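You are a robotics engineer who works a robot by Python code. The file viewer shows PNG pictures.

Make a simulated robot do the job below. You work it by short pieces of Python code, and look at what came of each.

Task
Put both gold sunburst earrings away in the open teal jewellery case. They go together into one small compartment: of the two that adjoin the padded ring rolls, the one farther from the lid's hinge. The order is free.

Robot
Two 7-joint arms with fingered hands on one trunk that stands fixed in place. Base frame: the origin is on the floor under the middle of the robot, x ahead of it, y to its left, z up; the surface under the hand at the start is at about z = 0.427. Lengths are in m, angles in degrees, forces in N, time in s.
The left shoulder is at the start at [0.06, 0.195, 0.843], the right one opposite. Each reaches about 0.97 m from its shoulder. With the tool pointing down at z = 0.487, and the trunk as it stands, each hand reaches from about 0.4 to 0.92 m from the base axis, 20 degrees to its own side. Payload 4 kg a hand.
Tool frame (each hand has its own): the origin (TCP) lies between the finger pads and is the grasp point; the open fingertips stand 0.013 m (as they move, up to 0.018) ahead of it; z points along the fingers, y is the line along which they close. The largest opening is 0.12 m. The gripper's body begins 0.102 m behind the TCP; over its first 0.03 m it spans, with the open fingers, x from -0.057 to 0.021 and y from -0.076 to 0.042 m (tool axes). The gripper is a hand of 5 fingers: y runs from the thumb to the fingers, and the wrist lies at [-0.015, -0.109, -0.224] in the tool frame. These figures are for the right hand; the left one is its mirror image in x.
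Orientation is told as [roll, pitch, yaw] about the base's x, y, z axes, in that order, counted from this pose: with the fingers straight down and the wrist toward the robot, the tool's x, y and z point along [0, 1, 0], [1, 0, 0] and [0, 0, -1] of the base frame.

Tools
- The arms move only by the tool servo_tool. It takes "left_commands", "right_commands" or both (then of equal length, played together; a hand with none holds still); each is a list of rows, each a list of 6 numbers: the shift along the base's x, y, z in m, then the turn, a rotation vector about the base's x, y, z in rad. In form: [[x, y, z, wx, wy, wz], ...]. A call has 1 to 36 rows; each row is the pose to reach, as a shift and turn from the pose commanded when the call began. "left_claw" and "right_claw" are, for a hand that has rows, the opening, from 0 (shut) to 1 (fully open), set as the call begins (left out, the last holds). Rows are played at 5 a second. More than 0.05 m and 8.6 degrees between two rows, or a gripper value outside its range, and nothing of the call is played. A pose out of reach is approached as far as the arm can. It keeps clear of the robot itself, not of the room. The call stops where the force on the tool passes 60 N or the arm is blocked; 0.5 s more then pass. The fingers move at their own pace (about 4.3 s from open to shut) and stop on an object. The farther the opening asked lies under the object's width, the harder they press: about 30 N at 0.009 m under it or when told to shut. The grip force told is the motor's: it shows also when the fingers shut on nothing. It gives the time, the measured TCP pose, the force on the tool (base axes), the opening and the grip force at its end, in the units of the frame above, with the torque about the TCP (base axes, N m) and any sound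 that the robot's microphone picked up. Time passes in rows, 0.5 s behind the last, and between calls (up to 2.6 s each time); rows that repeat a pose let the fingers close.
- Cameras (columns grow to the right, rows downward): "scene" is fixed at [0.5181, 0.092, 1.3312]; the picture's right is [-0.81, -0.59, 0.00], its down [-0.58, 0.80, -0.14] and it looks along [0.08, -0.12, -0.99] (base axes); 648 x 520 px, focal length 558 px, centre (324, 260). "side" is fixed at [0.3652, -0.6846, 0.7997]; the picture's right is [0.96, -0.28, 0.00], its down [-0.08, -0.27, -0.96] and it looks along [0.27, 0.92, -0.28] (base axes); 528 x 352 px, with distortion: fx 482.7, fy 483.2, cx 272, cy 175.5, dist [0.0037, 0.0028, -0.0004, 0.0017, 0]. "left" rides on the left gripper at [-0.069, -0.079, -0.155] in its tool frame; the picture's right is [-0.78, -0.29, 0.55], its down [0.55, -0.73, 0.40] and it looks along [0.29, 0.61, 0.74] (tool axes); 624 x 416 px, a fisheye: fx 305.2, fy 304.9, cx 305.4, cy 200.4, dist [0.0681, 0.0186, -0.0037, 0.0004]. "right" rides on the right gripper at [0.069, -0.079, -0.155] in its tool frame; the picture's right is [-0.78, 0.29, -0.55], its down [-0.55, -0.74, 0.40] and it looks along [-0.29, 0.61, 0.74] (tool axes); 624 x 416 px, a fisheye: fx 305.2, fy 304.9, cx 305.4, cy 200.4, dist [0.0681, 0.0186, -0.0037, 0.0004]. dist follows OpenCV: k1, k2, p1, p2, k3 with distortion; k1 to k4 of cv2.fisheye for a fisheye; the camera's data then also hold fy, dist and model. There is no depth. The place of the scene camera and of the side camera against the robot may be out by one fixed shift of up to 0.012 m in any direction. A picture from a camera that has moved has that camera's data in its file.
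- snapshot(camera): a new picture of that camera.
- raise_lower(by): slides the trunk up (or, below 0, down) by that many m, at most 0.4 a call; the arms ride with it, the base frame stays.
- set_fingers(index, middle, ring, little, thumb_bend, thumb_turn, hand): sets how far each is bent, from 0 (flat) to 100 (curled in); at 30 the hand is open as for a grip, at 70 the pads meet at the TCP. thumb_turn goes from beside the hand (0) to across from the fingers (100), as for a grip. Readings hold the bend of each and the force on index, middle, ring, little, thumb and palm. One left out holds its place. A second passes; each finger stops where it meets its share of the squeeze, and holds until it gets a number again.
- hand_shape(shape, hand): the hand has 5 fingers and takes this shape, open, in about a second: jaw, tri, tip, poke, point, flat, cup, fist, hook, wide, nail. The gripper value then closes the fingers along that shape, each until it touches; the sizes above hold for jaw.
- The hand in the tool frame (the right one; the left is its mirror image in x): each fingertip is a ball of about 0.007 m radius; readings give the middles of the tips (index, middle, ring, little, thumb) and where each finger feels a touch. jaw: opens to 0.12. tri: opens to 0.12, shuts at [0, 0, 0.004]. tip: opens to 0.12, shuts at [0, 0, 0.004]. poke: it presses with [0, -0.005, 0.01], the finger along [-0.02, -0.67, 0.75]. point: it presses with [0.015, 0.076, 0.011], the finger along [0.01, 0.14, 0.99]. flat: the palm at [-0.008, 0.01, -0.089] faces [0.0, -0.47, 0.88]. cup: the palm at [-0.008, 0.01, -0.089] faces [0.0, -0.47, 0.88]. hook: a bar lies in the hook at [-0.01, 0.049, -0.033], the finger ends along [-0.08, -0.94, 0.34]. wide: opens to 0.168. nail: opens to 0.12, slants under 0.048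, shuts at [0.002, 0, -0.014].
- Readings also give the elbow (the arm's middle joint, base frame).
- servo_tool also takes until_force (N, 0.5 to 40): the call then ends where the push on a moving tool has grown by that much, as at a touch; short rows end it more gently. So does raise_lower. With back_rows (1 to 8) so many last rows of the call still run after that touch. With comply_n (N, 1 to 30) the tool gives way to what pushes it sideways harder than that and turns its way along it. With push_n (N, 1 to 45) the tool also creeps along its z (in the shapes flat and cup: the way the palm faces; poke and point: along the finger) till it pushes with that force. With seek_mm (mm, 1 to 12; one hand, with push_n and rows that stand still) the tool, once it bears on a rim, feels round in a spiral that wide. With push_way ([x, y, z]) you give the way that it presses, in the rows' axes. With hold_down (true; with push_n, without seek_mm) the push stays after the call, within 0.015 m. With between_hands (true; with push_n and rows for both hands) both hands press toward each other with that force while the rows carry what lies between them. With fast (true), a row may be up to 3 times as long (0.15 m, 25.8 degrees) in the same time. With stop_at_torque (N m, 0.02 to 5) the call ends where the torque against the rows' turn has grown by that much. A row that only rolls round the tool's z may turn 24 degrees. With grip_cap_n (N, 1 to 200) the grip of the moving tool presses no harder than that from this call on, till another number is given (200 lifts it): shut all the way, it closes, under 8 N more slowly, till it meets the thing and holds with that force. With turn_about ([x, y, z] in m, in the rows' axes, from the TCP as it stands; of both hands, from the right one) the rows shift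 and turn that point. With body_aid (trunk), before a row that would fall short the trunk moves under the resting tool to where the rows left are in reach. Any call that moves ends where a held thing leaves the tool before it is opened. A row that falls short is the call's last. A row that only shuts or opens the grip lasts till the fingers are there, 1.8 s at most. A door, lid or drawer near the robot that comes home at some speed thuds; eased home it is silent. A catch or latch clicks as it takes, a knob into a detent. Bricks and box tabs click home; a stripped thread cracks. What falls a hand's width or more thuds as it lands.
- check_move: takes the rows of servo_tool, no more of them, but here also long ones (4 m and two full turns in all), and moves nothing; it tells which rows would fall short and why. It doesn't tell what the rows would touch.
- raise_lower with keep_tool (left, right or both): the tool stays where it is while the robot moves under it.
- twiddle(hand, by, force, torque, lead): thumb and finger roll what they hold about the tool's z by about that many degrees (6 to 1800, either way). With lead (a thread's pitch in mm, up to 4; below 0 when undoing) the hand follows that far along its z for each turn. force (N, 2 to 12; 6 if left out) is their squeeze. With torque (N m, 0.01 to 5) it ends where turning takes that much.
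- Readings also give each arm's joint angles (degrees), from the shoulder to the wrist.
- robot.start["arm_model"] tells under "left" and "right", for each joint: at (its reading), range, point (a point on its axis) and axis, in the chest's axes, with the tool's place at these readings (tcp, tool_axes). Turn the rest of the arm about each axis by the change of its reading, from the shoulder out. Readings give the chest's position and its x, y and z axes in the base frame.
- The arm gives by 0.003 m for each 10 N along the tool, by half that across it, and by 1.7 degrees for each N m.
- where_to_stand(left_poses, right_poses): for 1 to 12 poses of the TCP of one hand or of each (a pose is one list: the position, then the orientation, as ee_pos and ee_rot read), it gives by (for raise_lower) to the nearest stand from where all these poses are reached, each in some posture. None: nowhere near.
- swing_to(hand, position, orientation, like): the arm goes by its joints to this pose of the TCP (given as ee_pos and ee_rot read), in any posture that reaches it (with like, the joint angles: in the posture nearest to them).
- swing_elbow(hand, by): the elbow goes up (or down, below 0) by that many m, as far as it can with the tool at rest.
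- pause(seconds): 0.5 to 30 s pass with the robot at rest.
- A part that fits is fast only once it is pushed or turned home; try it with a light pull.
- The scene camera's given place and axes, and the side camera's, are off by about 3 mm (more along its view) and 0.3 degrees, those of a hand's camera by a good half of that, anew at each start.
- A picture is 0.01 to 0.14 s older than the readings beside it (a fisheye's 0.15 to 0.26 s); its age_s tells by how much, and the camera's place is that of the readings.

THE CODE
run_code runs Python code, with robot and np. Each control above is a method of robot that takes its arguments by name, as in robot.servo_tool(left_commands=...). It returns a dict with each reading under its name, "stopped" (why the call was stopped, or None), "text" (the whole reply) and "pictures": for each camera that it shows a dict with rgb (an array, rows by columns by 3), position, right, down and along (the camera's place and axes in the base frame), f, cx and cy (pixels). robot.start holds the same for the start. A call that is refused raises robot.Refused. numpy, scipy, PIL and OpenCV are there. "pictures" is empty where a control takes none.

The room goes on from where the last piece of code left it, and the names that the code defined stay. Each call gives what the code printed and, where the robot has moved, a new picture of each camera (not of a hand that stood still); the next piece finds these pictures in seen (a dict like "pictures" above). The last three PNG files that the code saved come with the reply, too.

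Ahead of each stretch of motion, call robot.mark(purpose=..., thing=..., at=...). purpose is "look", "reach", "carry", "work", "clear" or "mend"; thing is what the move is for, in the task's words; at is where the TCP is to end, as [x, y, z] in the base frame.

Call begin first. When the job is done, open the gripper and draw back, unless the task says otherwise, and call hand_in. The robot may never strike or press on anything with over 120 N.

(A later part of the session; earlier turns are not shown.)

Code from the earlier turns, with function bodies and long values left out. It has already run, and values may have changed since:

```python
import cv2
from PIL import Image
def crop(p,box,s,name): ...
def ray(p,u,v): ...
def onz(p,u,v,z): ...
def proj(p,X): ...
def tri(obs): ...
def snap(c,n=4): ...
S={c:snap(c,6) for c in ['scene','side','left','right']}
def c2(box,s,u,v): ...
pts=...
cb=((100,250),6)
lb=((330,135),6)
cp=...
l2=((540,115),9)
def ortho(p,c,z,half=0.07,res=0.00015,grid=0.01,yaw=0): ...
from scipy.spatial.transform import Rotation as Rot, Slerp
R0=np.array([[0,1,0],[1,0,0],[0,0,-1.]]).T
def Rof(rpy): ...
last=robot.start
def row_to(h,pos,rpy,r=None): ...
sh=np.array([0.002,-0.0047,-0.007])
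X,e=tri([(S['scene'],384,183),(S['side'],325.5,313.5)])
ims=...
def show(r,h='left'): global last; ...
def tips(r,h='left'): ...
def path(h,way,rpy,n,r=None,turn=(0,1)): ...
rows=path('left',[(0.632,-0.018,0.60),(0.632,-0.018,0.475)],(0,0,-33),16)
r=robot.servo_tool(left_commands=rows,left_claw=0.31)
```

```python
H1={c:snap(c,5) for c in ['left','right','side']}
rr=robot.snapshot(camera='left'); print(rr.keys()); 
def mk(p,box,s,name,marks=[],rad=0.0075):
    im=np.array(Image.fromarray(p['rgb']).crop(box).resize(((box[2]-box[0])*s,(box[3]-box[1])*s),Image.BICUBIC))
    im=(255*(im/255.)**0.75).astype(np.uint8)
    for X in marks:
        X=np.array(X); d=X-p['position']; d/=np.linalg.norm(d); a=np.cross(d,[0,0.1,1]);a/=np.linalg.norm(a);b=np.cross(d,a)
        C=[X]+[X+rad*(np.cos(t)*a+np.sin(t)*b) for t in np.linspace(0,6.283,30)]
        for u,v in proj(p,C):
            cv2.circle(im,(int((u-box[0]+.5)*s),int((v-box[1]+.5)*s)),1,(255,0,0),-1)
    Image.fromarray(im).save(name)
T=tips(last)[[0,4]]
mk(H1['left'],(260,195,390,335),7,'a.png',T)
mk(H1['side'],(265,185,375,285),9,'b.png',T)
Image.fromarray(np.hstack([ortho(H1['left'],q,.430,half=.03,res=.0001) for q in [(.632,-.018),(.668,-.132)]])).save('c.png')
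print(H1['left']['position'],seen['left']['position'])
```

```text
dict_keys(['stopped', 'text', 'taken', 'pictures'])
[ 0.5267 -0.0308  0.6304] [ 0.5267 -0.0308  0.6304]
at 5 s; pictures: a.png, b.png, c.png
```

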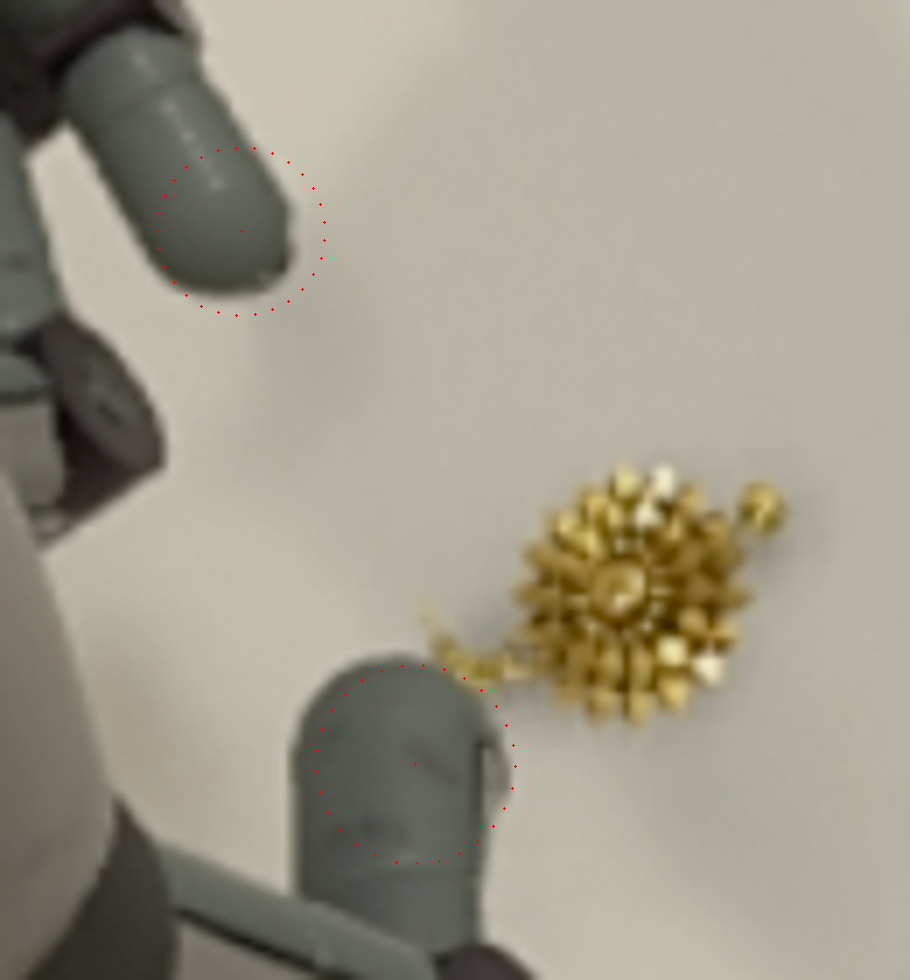

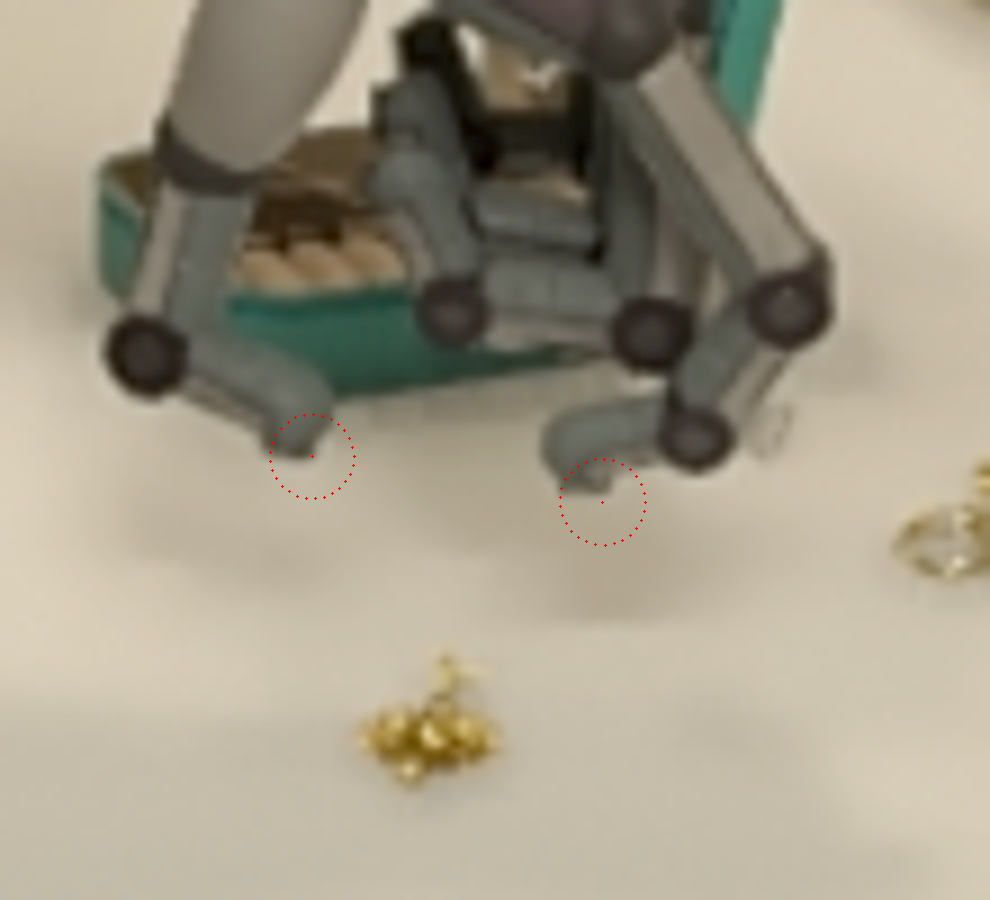

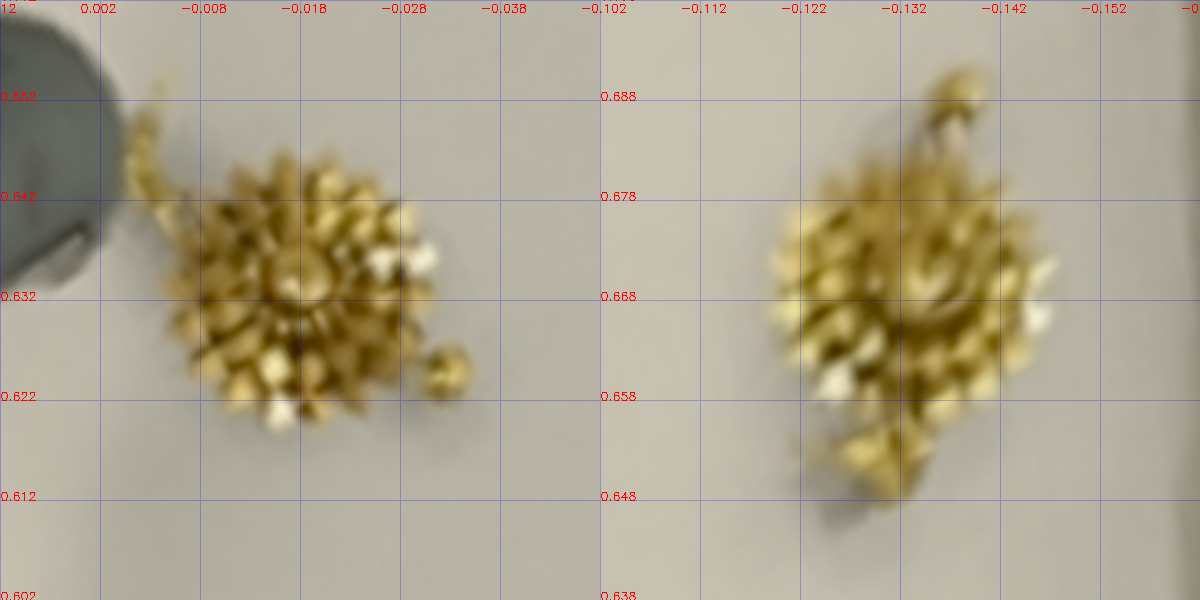

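```python
from scipy.optimize import least_squares
def corr(p,x):
    q=dict(p); A=np.stack([p['right'],p['down'],p['along']],1)
    q['position']=np.array(p['position'])+A@x[:3]
    B=A@Rot.from_rotvec(x[3:6]).as_matrix()
    q['right'],q['down'],q['along']=B.T
    if len(x)>6: q['position']=q['position']+x[6:9]
    return q
OB=[]  # (point, cam, picture, uv, sigma)
for k,o in pts.items():
    for c,uv in o.items(): OB.append((k,c,S[c],uv,0.5 if 'ball' in k else 0.8))
hb=((260,195),7)
OB+= [('A','left',H1['left'],c2(*hb,629,595),0.9),('A_ball','left',H1['left'],c2(*hb,762,508),.5)]
def fromortho(p,c,z,half,res,u,v): return tuple(proj(p,[c[0]+half-(v+.5)*res,c[1]+half-(u+.5)*res,z])[0])
OB+= [('B','left',H1['left'],fromortho(H1['left'],(.668,-.132),.43,.03,.0001,312,288),.9),('B_ball','left',H1['left'],fromortho(H1['left'],(.668,-.132),.43,.03,.0001,357,96),.5)]
for k in ['cross','rollmid','leftmid']:
    a,b=cp[k]; OB+=[(k,'scene',S['scene'],c2(*cb,*a),.6),(k,'left',S['left'],c2(*lb,*b),.6)]
KN=[(T[0],'left',H1['left'],c2(*hb,226,232),1.0),(T[1],'left',H1['left'],c2(*hb,393,750),1.0),
    (T[0],'side',H1['side'],c2((265,185),9,578,447),.8),(T[1],'side',H1['side'],c2((265,185),9,293,410),.8)]
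def BA():
    global CX,PT
    names=sorted(set(o[0] for o in OB))
    X0=[tri([(o[2],*o[3]) for o in OB if o[0]==n])[0] for n in names]
    def un(x):
        return dict(left=x[0:6],right=x[6:12],scene=np.r_[x[12:18],x[24:27]],side=np.r_[x[18:24],x[24:27]]),dict(zip(names,x[27:].reshape(-1,3)))
    sg=np.r_[[.0013]*3,[.0025]*3,[.0013]*3,[.0025]*3,.002,.002,.004,[.004]*3,.002,.002,.004,[.004]*3,[.006]*3]
    def f(x):
        cx,pt=un(x); res=[x[:27]/sg]
        for n,c,p,uv,s in OB: res.append((proj(corr(p,cx[c]),pt[n])[0]-uv)/s)
        for X,c,p,uv,s in KN: res.append((proj(corr(p,cx[c]),X)[0]-uv)/s)
        return np.concatenate(res)
    s=least_squares(f,np.r_[np.zeros(27),np.ravel(X0)],x_scale=.001)
    CX,PT=un(s.x); sd=np.sqrt(np.diag(np.linalg.inv(s.jac.T@s.jac)))[27:].reshape(-1,3)
    print('cost',s.cost,len(s.fun),'max',np.abs(s.fun).max())
    for c in CX: print(c,CX[c].round(4))
    for n,d in zip(names,sd): print(n,PT[n].round(4),d.round(4))
BA()
Image.fromarray(np.hstack([ortho(corr(H1['left'],CX['left']),q,.4295,half=.03,res=.0001) for q in [(.632,-.018),(.668,-.132)]])).save('c.png')
mk(corr(H1['right'],CX['right']),(0,130,120,260),7,'a.png',T,rad=.007)
```

```text
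cost 6.567773450788736 103 max 1.161022586824913
left [ 0.0012  0.0005 -0.0002 -0.001   0.0021  0.0011]
right [ 0.0008 -0.0007  0.0001  0.0008  0.0009  0.0009]
scene [ 0.0003  0.     -0.0011  0.0003  0.0011  0.0007  0.0012 -0.0034 -0.0043]
side [ 0.0005  0.0008  0.0002 -0.0033  0.0013 -0.0008  0.0012 -0.0034 -0.0043]
A [ 0.6315 -0.0185  0.429 ] [0.0008 0.0006 0.0014]
A_ball [ 0.6221 -0.033   0.4308] [0.0007 0.0005 0.0011]
A_stud [ 0.6419 -0.0018  0.4327] [0.0009 0.0009 0.0015]
B [ 0.6672 -0.1327  0.4296] [0.0009 0.0008 0.0013]
B_ball [ 0.684  -0.136   0.4321] [0.0009 0.0006 0.0011]
B_stud [ 0.6481 -0.129   0.4333] [0.0009 0.0009 0.0015]
cross [0.6892 0.2054 0.453 ] [0.0032 0.0013 0.0095]
leftmid [0.6795 0.2315 0.4599] [0.0033 0.0018 0.0104]
rollmid [0.6974 0.176  0.4545] [0.0029 0.001  0.0082]
at 5 s; pictures: c.png, a.png
```

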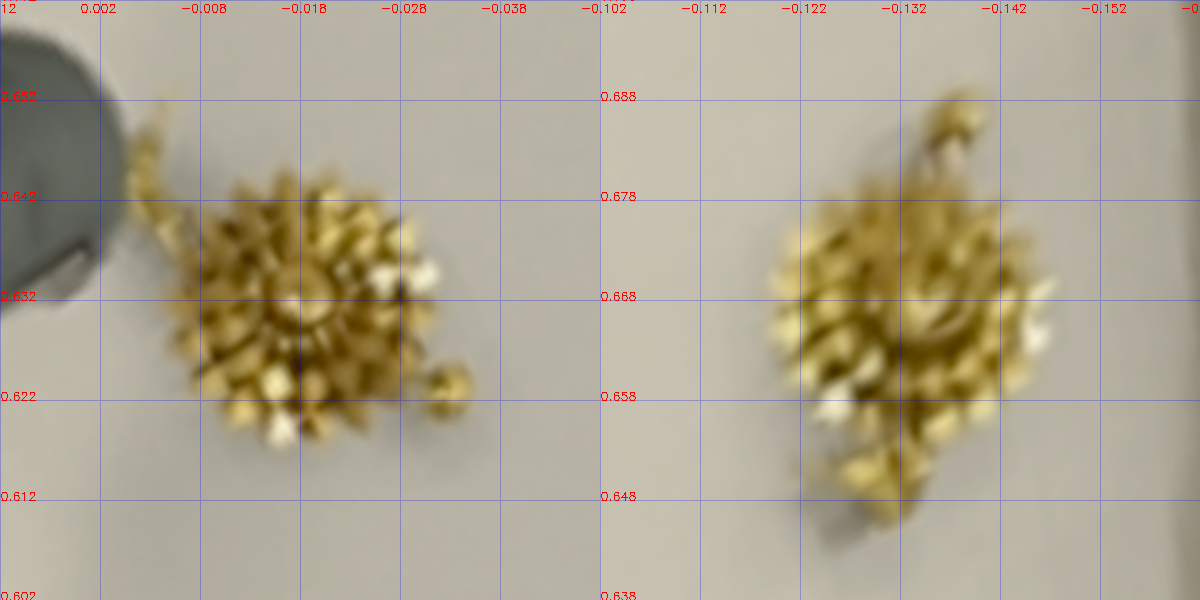

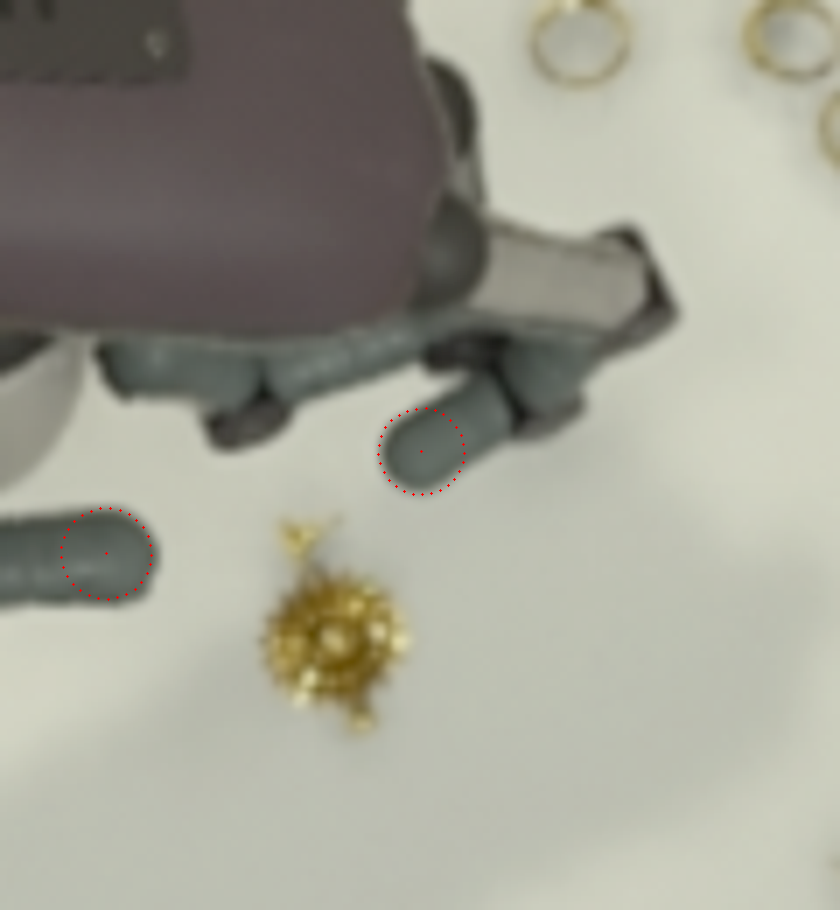

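```python
def mid(r=None,h='left'): return tips(r or last,h)[[0,4]].mean(0)
d=np.array([0.6315,-0.0183,0.440])-mid()
goal=np.array(last['left_ee_pos'])+d
robot.mark(purpose='reach',thing='first gold sunburst earring',at=goal.round(4).tolist())
r=robot.servo_tool(left_commands=path('left',[goal],last['left_ee_rot'],6)); show(r)
H2={c:snap(c,4) for c in ['left','right','side']}
mk(corr(H2['left'],CX['left']),(240,195,370,335),7,'a.png')
mk(H2['side'],(265,215,375,295),9,'b.png')
```

```text
stopped None t 6.9
  ee_pos [0.6292, -0.0184, 0.425]
  ee_rot [-0.2, -0.2, -33.0]
  contact_force [-0.4, -0.5, 0.8]
  grip_width 0.0374
  gripper_force 0.1
  bend [66.0, 93.0, 95.0, 96.0, 45.0, 100.0]
  finger forces [0.0, 0.1, 0.0, 0.0, 0.1, 0.0]
  fingertips [[0.0001, 0.0259, -0.0126], [0.0079, -0.0075, -0.056], [0.0243, -0.0101, -0.0651], [0.0371, -0.0106, -0.0742], [-0.0002, -0.0267, -0.0151]]
  joint angles [-25.3, 70.5, -12.4, 95.5, -7.0, -14.9, -7.1]
  elbow [0.3775, 0.094, 0.971]
  | left joints allow a turn about the tool's z of: [120.0, -150.0]
  tips base [[0.651, -0.0324, 0.4377], [0.6272, -0.0074, 0.4809], [0.6339, 0.0078, 0.49], [0.6404, 0.0188, 0.499], [0.6067, -0.004, 0.44]]
at 7 s; pictures: scene, left, side, a.png, b.png
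```

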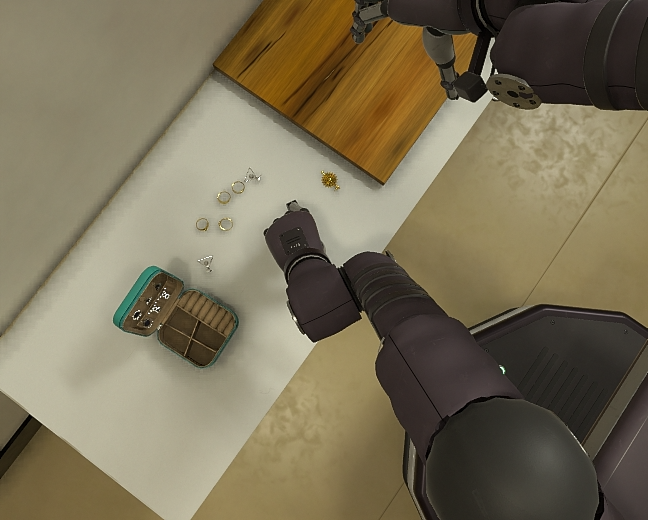

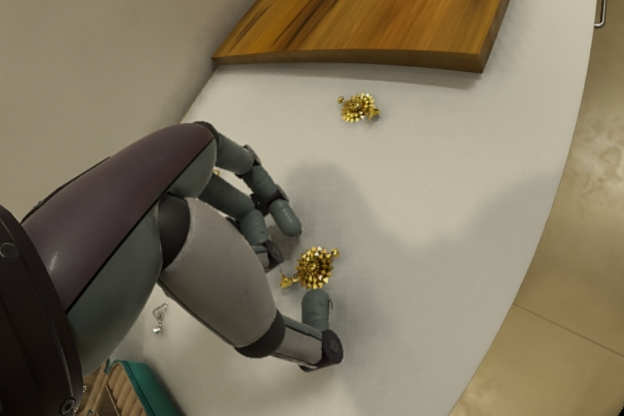

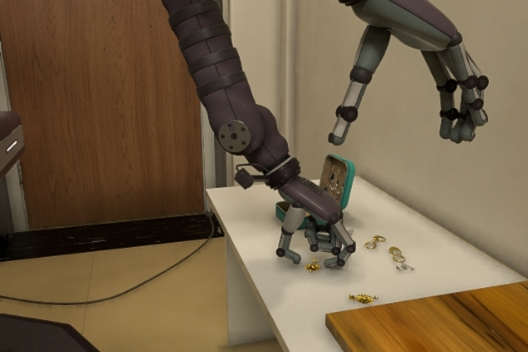

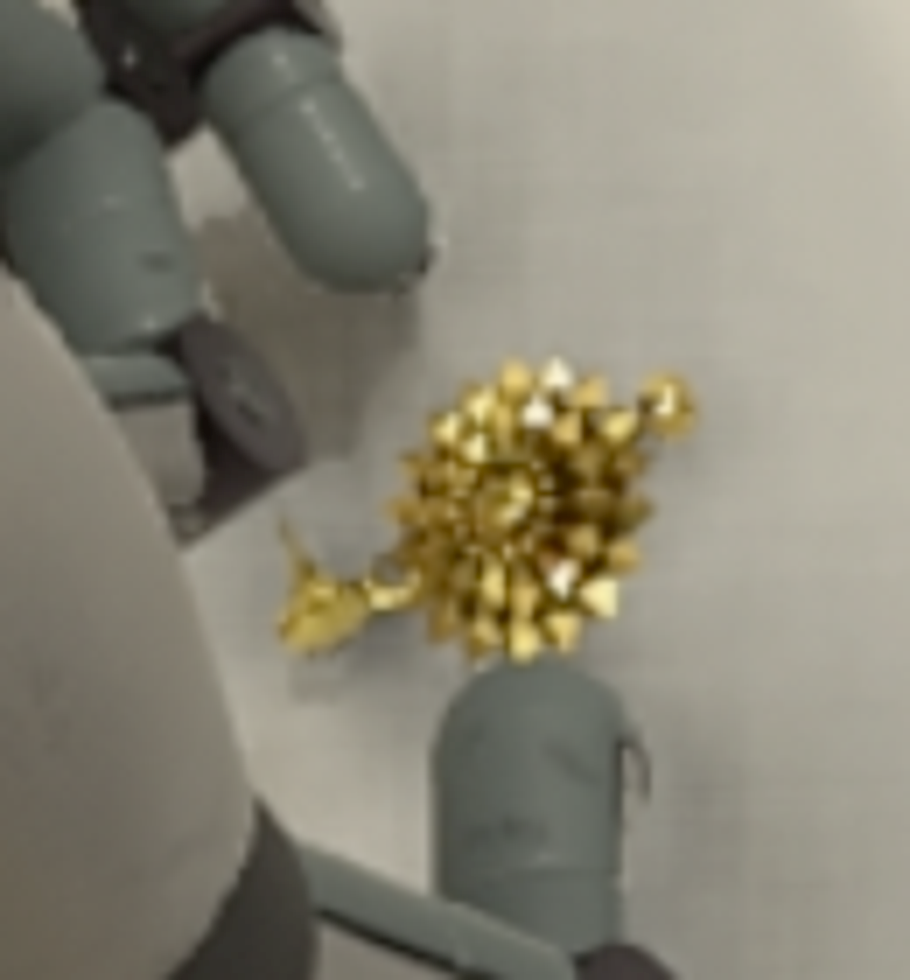

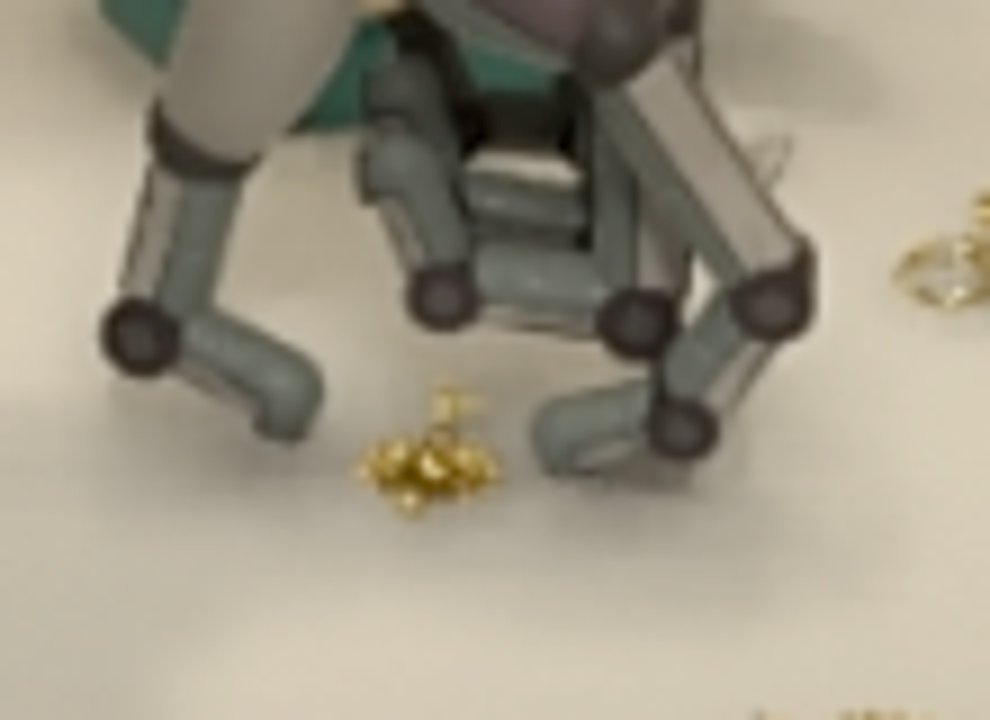

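```python
b2=((240,195),7)
p=corr(H2['left'],CX['left'])
for z in (.429,.431): print(z,onz(p,*c2(*b2,520,512),z).round(4),onz(p,*c2(*b2,668,403),z+.0015).round(4),onz(p,*c2(*b2,322,612),z+.003).round(4))
print(mid())
T2=tips(last)[[0,4]]
mk(corr(H2['right'],CX['right']),(0,160,120,260),8,'a.png',T2,rad=.007)
mk(corr(H2['side'],CX['side']),(265,215,375,295),9,'b.png',T2,rad=.007)
Image.fromarray(np.hstack([ortho(p,q,.4295,half=.03,res=.0001) for q in [(.632,-.018),(.668,-.132)]])).save('c.png')
```

```text
0.429 [ 0.6267 -0.0192  0.429 ] [ 0.6183 -0.0335  0.4305] [ 0.6373 -0.0025  0.432 ]
0.431 [ 0.6253 -0.0194  0.431 ] [ 0.617  -0.0335  0.4325] [ 0.6358 -0.003   0.434 ]
[ 0.62882309 -0.0181572   0.43884861]
at 7 s; pictures: a.png, b.png, c.png
```

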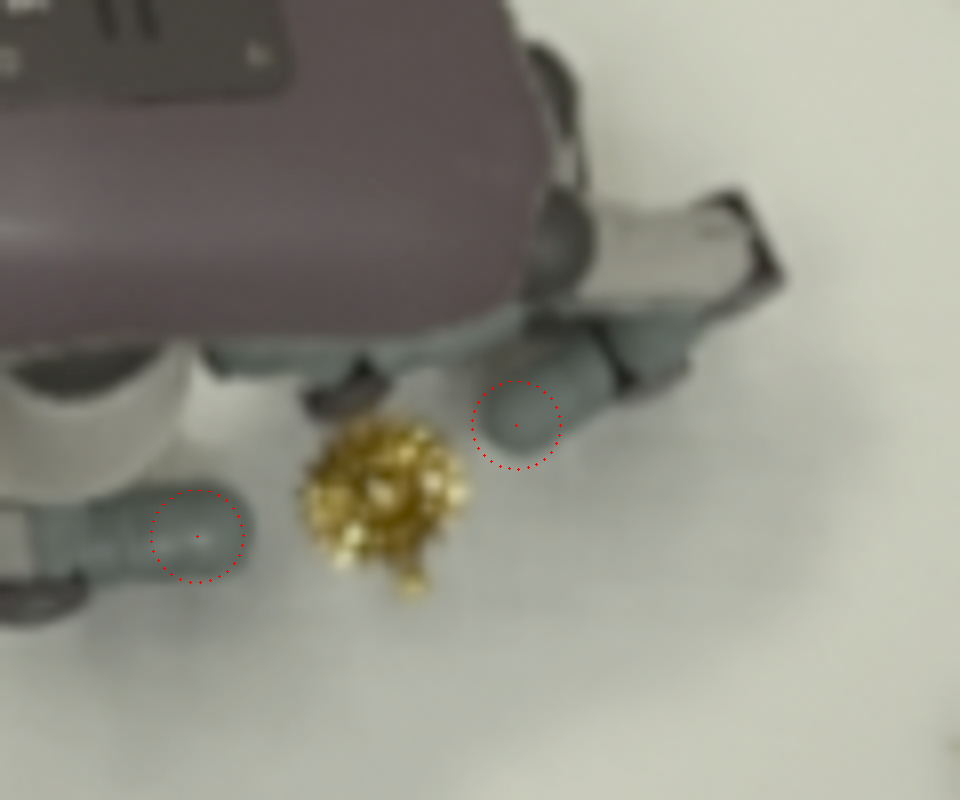

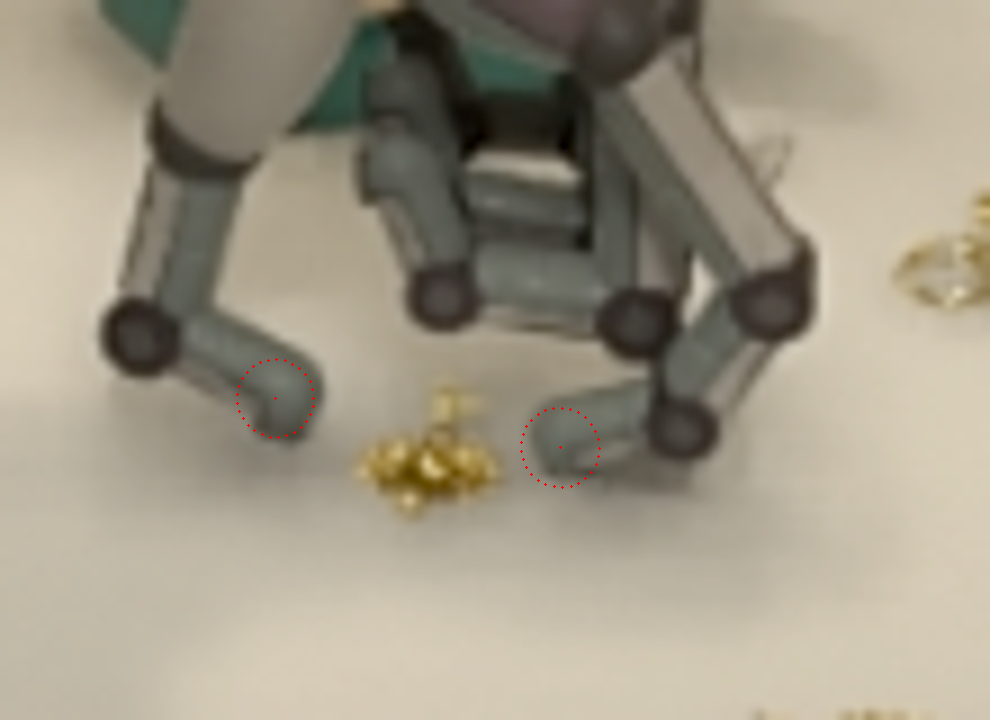

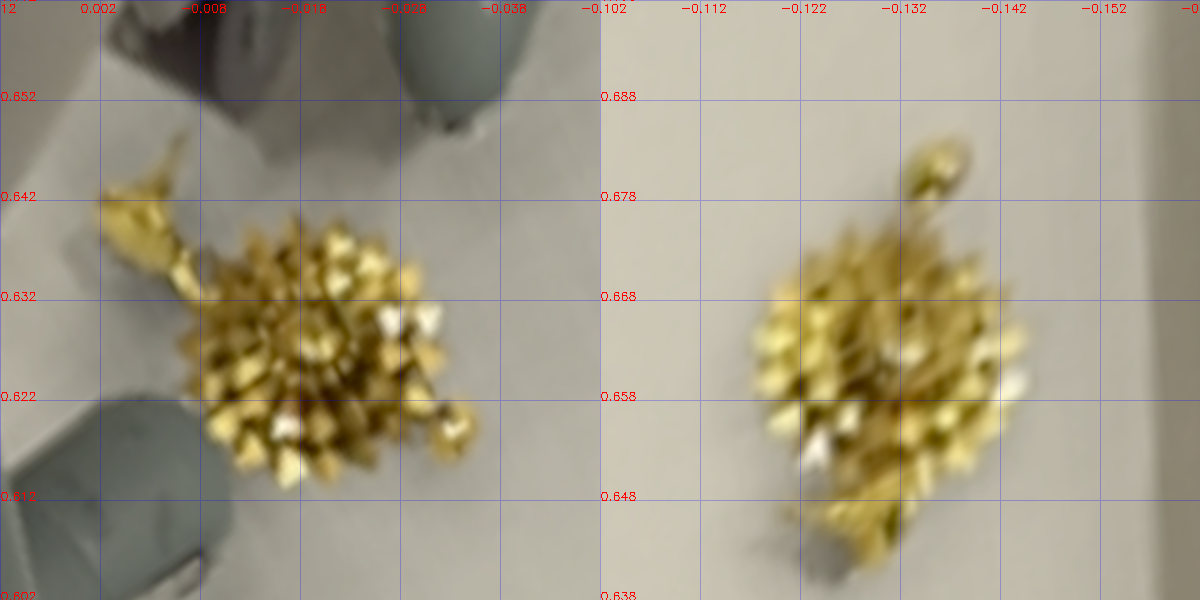

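```python
def camtool(p,r): 
    R=Rof(r['left_ee_rot']); return (R.T@(p['position']-np.array(r['left_ee_pos']))).round(4),(R.T@p['along']).round(4),(R.T@p['right']).round(4)
print(camtool(S['left'],robot.start)); print(camtool(H1['left'],dict(left_ee_pos=[0.632,-0.0169,0.4751],left_ee_rot=[-.2,-.3,-33]))); print(camtool(H2['left'],last))
print(last['chest position'],last['chest axes'])
S['left']['stop']=0;H1['left']['stop']=1;H2['left']['stop']=2
STOP={0:np.array(robot.start['left_ee_pos']),1:np.array([0.632,-0.0169,0.4751]),2:np.array(last['left_ee_pos'])}
KN=[k+(1,) for k in KN]
KN+=[(T[0],'right',H1['right'],c2((0,130),7,420,452),.6,1),(T[1],'right',H1['right'],c2((0,130),7,110,556),.6,1),
 (T2[0],'right',H2['right'],c2((0,160),8,519,418),.6,2),(T2[1],'right',H2['right'],c2((0,160),8,205,531),.6,2),
 (T2[0],'side',H2['side'],c2((265,215),9,566,438),.8,2),(T2[1],'side',H2['side'],c2((265,215),9,283,392),.8,2)]
OB+=[('A','left',H2['left'],c2(*b2,520,512),.9),('A_ball','left',H2['left'],c2(*b2,668,403),.5),('A_stud','left',H2['left'],c2(*b2,322,612),1.2),
('B','left',H2['left'],fromortho(p,(.668,-.132),.4295,.03,.0001,290,360),.9),('B_ball','left',H2['left'],fromortho(p,(.668,-.132),.4295,.03,.0001,338,170),.5)]
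def move(p,x,c):
    q=dict(p);R=Rot.from_rotvec(x[3:]).as_matrix()
    q['position']=c+x[:3]+R@(p['position']-c)
    for k in ['right','down','along']: q[k]=R@p[k]
    return q
def cal(p,c,cx=None,st=None):
    cx=cx or CX; st=st or ST
    q=corr(p,cx[c])
    if p.get('stop') in st: q=move(q,st[p['stop']],STOP[p['stop']])
    return q
EXTRA=[]
def BA():
    global CX,PT,ST
    names=sorted(set(o[0] for o in OB)); ks=sorted(STOP); m=27+6*len(ks)
    X0=[tri([(o[2],*o[3]) for o in OB if o[0]==n])[0] for n in names]
    def un(x):
        return dict(left=x[0:6],right=x[6:12],scene=np.r_[x[12:18],x[24:27]],side=np.r_[x[18:24],x[24:27]]),dict(zip(names,x[m:].reshape(-1,3))),dict(zip(ks,x[27:m].reshape(-1,6)))
    sg=np.r_[[.0013]*3,[.0025]*3,[.0016]*3,[.003]*3,.002,.002,.004,[.004]*3,.002,.002,.004,[.004]*3,[.006]*3,([.001]*3+[.002]*3)*len(ks)]
    def f(x):
        cx,pt,st=un(x); res=[x[:m]/sg]
        for n,c,p,uv,s in OB: res.append((proj(cal(p,c,cx,st),pt[n])[0]-uv)/s)
        for X,c,p,uv,s,k in KN:
            Y=STOP[k]+st[k][:3]+Rot.from_rotvec(st[k][3:]).apply(X-STOP[k])
            res.append((proj(cal(p,c,cx,st),Y)[0]-uv)/s)
        for e in EXTRA: res.append(np.atleast_1d(e(pt)))
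        return np.concatenate(res)
    s=least_squares(f,np.r_[np.zeros(m),np.ravel(X0)],x_scale=.001)
    CX,PT,ST=un(s.x); sd=np.sqrt(np.diag(np.linalg.inv(s.jac.T@s.jac)))[m:].reshape(-1,3)
    print('cost',s.cost,len(s.fun),'max',np.abs(s.fun).max())
    for c in CX: print(c,CX[c].round(4))
    for k in ST: print(k,ST[k].round(4))
    for n,d in zip(names,sd): print(n,PT[n].round(4),d.round(4))
np.set_printoptions(suppress=True,linewidth=150)
BA()
print('mid true',mid()+ST[2][:3])
```

```text
(array([-0.0693, -0.0788, -0.1551]), array([0.2862, 0.6124, 0.7369]), array([-0.7853, -0.2907,  0.5466]))
(array([-0.0696, -0.0799, -0.1555]), array([0.2878, 0.6116, 0.737 ]), array([-0.7836, -0.2921,  0.5484]))
(array([-0.0707, -0.0794, -0.1552]), array([0.2876, 0.6126, 0.7361]), array([-0.7838, -0.2912,  0.5485]))
[0.0018, -0.0, 0.8433] [[1.0, 0.0, -0.0024], [0.0, 1.0, 0.0006], [0.0024, -0.0006, 1.0]]
cost 15.771131640467885 143 max 1.5706932318040856
left [ 0.0008  0.0004 -0.0004 -0.0014  0.0014  0.0009]
right [ 0.0009 -0.0003 -0.0004  0.0002  0.0007  0.0015]
scene [ 0.0002  0.0002 -0.0018 -0.0002  0.0007  0.0005  0.0004 -0.0037 -0.0046]
side [ 0.0004  0.001  -0.0004 -0.0036  0.0015 -0.0002  0.0004 -0.0037 -0.0046]
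0 [-0.0006  0.0001 -0.0003  0.0005  0.0008 -0.0007]
1 [-0.0008 -0.     -0.0012  0.0005  0.0008 -0.0001]
2 [ 0.0013  0.0002  0.0012 -0.0007 -0.0005  0.0008]
A [ 0.6309 -0.0182  0.4274] [0.0009 0.0008 0.0014]
A_ball [ 0.6216 -0.0329  0.4295] [0.0008 0.0007 0.0011]
A_stud [ 0.6413 -0.0014  0.4311] [0.0009 0.0009 0.0014]
B [ 0.6668 -0.1327  0.4281] [0.001  0.0009 0.0013]
B_ball [ 0.6836 -0.1359  0.4306] [0.0009 0.0008 0.0012]
B_stud [ 0.6476 -0.1289  0.4321] [0.001  0.001  0.0015]
cross [0.6887 0.2061 0.4525] [0.0032 0.0015 0.0099]
leftmid [0.6788 0.2321 0.4596] [0.0034 0.002  0.0109]
rollmid [0.6969 0.1767 0.4539] [0.003  0.0011 0.0085]
mid true [ 0.63010025 -0.0179577   0.44009857]
at 7 s; pictures: none, as the robot has not moved
```

```python
Z=[0.]*6
robot.mark(purpose='reach',thing='first gold sunburst earring',at=[0.631,-0.018,0.420])
r=robot.servo_tool(left_commands=[Z]*5,push_n=3); show(r)
r=robot.servo_tool(left_commands=[Z]*7,left_claw=0,grip_cap_n=5,push_n=3); show(r)
H3={c:snap(c,3) for c in ['left','right','side']}
mk(H3['left'],(240,195,370,335),7,'a.png')
mk(H3['side'],(265,215,375,295),9,'b.png')
```

```text
stopped None t 8.1
  ee_pos [0.6315, -0.0177, 0.4216]
  ee_rot [-0.2, -0.3, -33.0]
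  contact_force [-0.1, -0.2, 1.6]
  grip_width 0.0374
  gripper_force 0.1
  bend [66.0, 93.0, 95.0, 96.0, 45.0, 100.0]
  finger forces [1.2, 0.0, 0.0, 0.1, 0.0, 0.0]
  fingertips [[0.0001, 0.0259, -0.0126], [0.0079, -0.0075, -0.056], [0.0243, -0.0101, -0.0651], [0.0371, -0.0106, -0.0742], [-0.0002, -0.0267, -0.0151]]
  joint angles [-25.0, 71.2, -12.4, 95.0, -7.1, -15.2, -7.2]
  elbow [0.3747, 0.091, 0.964]
  | left_touch: [[-0.0038, 0.0218, -0.0055], -, -, -, -]
  | left joints allow a turn about the tool's z of: [110.0, -150.0]
  tips base [[0.6532, -0.0316, 0.4343], [0.6294, -0.0067, 0.4775], [0.6361, 0.0086, 0.4866], [0.6426, 0.0196, 0.4956], [0.609, -0.0032, 0.4366]]
stopped None t 11.7
  ee_pos [0.6306, -0.0179, 0.4224]
  ee_rot [-0.2, -0.2, -33.0]
  contact_force [-0.7, 1.2, 4.0]
  grip_width 0.0035
  gripper_force 5.1
  bend [76.0, 100.0, 100.0, 100.0, 53.0, 100.0]
  finger forces [1.8, 0.0, 0.1, 0.0, 2.2, 0.1]
  fingertips [[-0.0043, -0.0003, -0.0151], [0.0082, -0.0048, -0.0677], [0.0238, -0.0079, -0.0775], [0.0383, -0.0074, -0.0821], [-0.0014, -0.0163, -0.0162]]
  joint angles [-25.1, 71.0, -12.4, 95.1, -7.1, -15.1, -7.2]
  elbow [0.3733, 0.0905, 0.9658]
  | left_touch: [[-0.0046, -0.0001, -0.0086], -, -, -, [0.0001, -0.0098, -0.0082]]
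  | left joints allow a turn about the tool's z of: [110.0, -150.0]
  tips base [[0.628, -0.0213, 0.4375], [0.631, -0.0081, 0.4901], [0.6369, 0.0067, 0.4998], [0.6452, 0.0186, 0.5043], [0.6162, -0.0101, 0.4385]]
at 12 s; pictures: scene, left, side, a.png, b.png
```

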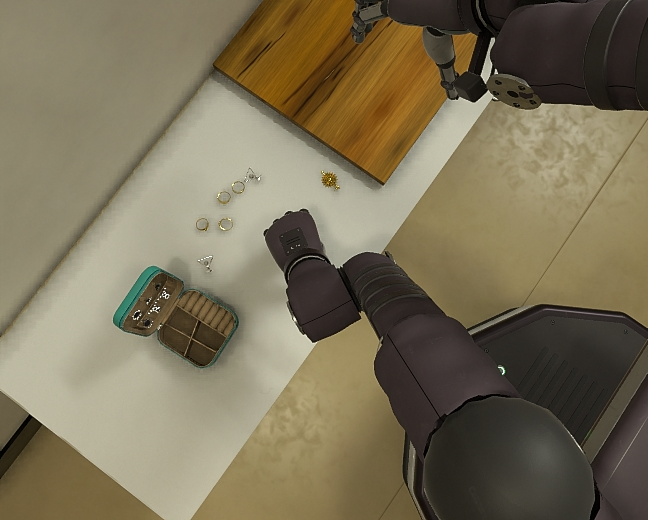

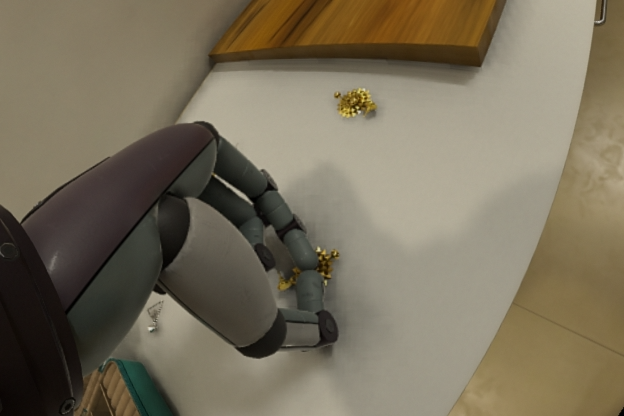

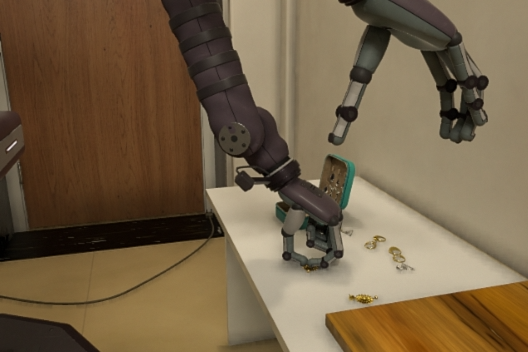

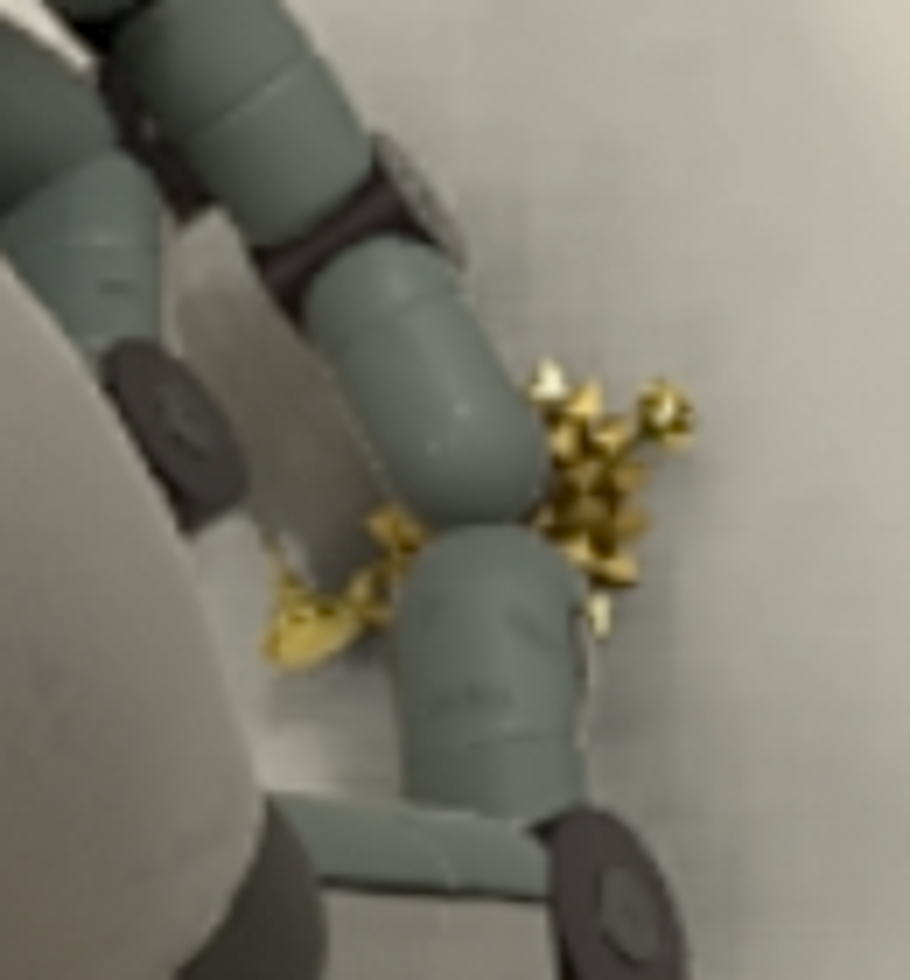

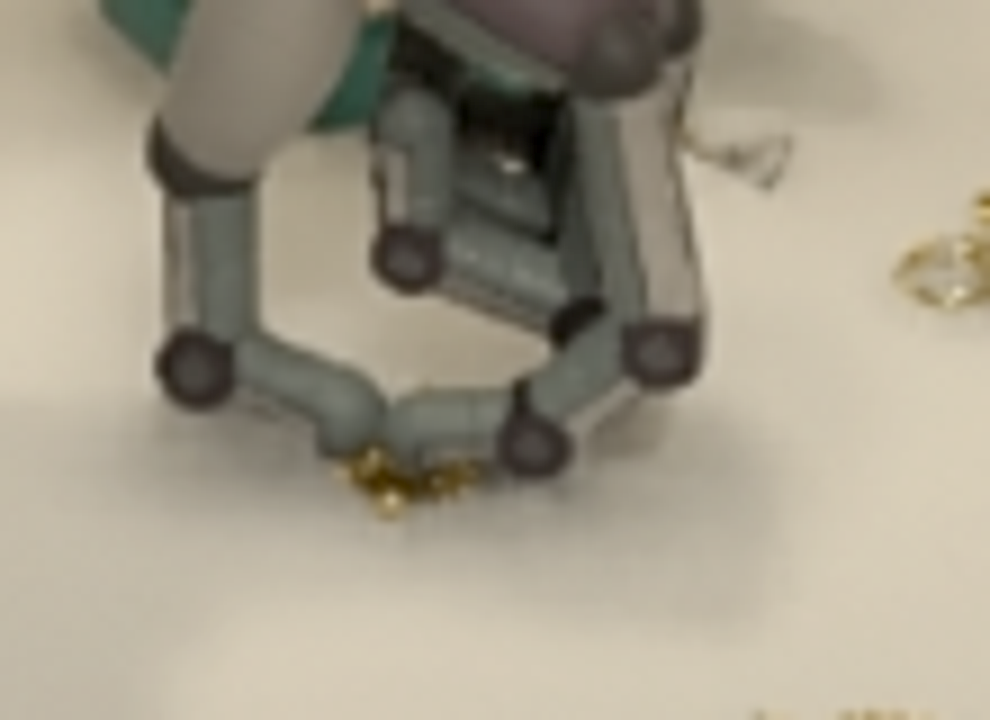

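```python
robot.mark(purpose='mend',thing='first gold sunburst earring',at=[0.629,-0.017,0.427])
r=robot.servo_tool(left_commands=[[0,0,.003,0,0,0],[0,0,.005,0,0,0]]); show(r)
r=robot.servo_tool(left_commands=[[-.002*i/4,.001*i/4,0,0,0,0] for i in range(1,5)],left_claw=0.235); show(r)
H4={c:snap(c,4) for c in ['left','right','side']}
mk(H4['left'],(240,195,370,335),7,'a.png')
mk(H4['side'],(265,215,375,295),9,'b.png')
mk(H4['right'],(0,160,120,260),8,'c.png')
```

```text
stopped stopped in row 2 (left hand): the held thing left the tool; the commanded pose is now the measured one t 12.8
  ee_pos [0.6291, -0.0183, 0.4269]
  ee_rot [-0.2, -0.2, -33.0]
  contact_force [1.2, 0.4, -1.0]
  grip_width 0.0035
  gripper_force 0.1
  bend [75.0, 98.0, 100.0, 100.0, 53.0, 100.0]
  finger forces [0.0, 0.0, 0.1, 0.0, 0.1, 0.0]
  fingertips [[-0.0026, 0.0022, -0.012], [0.0077, -0.0062, -0.0651], [0.0243, -0.0085, -0.0743], [0.0374, -0.0095, -0.0798], [-0.0013, -0.0164, -0.0151]]
  joint angles [-25.3, 70.5, -12.4, 95.6, -6.9, -15.0, -7.2]
  elbow [0.3732, 0.0899, 0.968]
  | left joints allow a turn about the tool's z of: [120.0, -150.0]
  | stopped in row 2 (left hand): the held thing left the tool; the commanded pose is now the measured one
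  tips base [[0.6295, -0.0216, 0.4389], [0.628, -0.0082, 0.492], [0.6351, 0.0071, 0.5011], [0.6414, 0.0186, 0.5065], [0.6146, -0.0104, 0.4419]]
stopped None t 14.1
  ee_pos [0.6277, -0.0178, 0.4271]
  ee_rot [-0.2, -0.2, -33.0]
  contact_force [-0.6, -0.9, 0.2]
  grip_width 0.0284
  gripper_force 0.1
  bend [70.0, 93.0, 95.0, 96.0, 49.0, 100.0]
  finger forces [0.0, 0.0, 0.0, 0.0, 0.0, 0.0]
  fingertips [[-0.001, 0.0216, -0.0138], [0.0088, -0.0069, -0.0564], [0.0241, -0.0099, -0.066], [0.0372, -0.0103, -0.0731], [-0.0011, -0.0225, -0.0141]]
  joint angles [-25.3, 70.3, -12.4, 95.9, -6.9, -15.2, -7.3]
  elbow [0.375, 0.0944, 0.9684]
  | left joints allow a turn about the tool's z of: [120.0, -150.0]
  tips base [[0.6453, -0.0303, 0.441], [0.6266, -0.0064, 0.4834], [0.6325, 0.0081, 0.493], [0.6392, 0.0194, 0.5], [0.6082, -0.0064, 0.4411]]
at 14 s; pictures: scene, left, side, a.png, b.png, c.png
```

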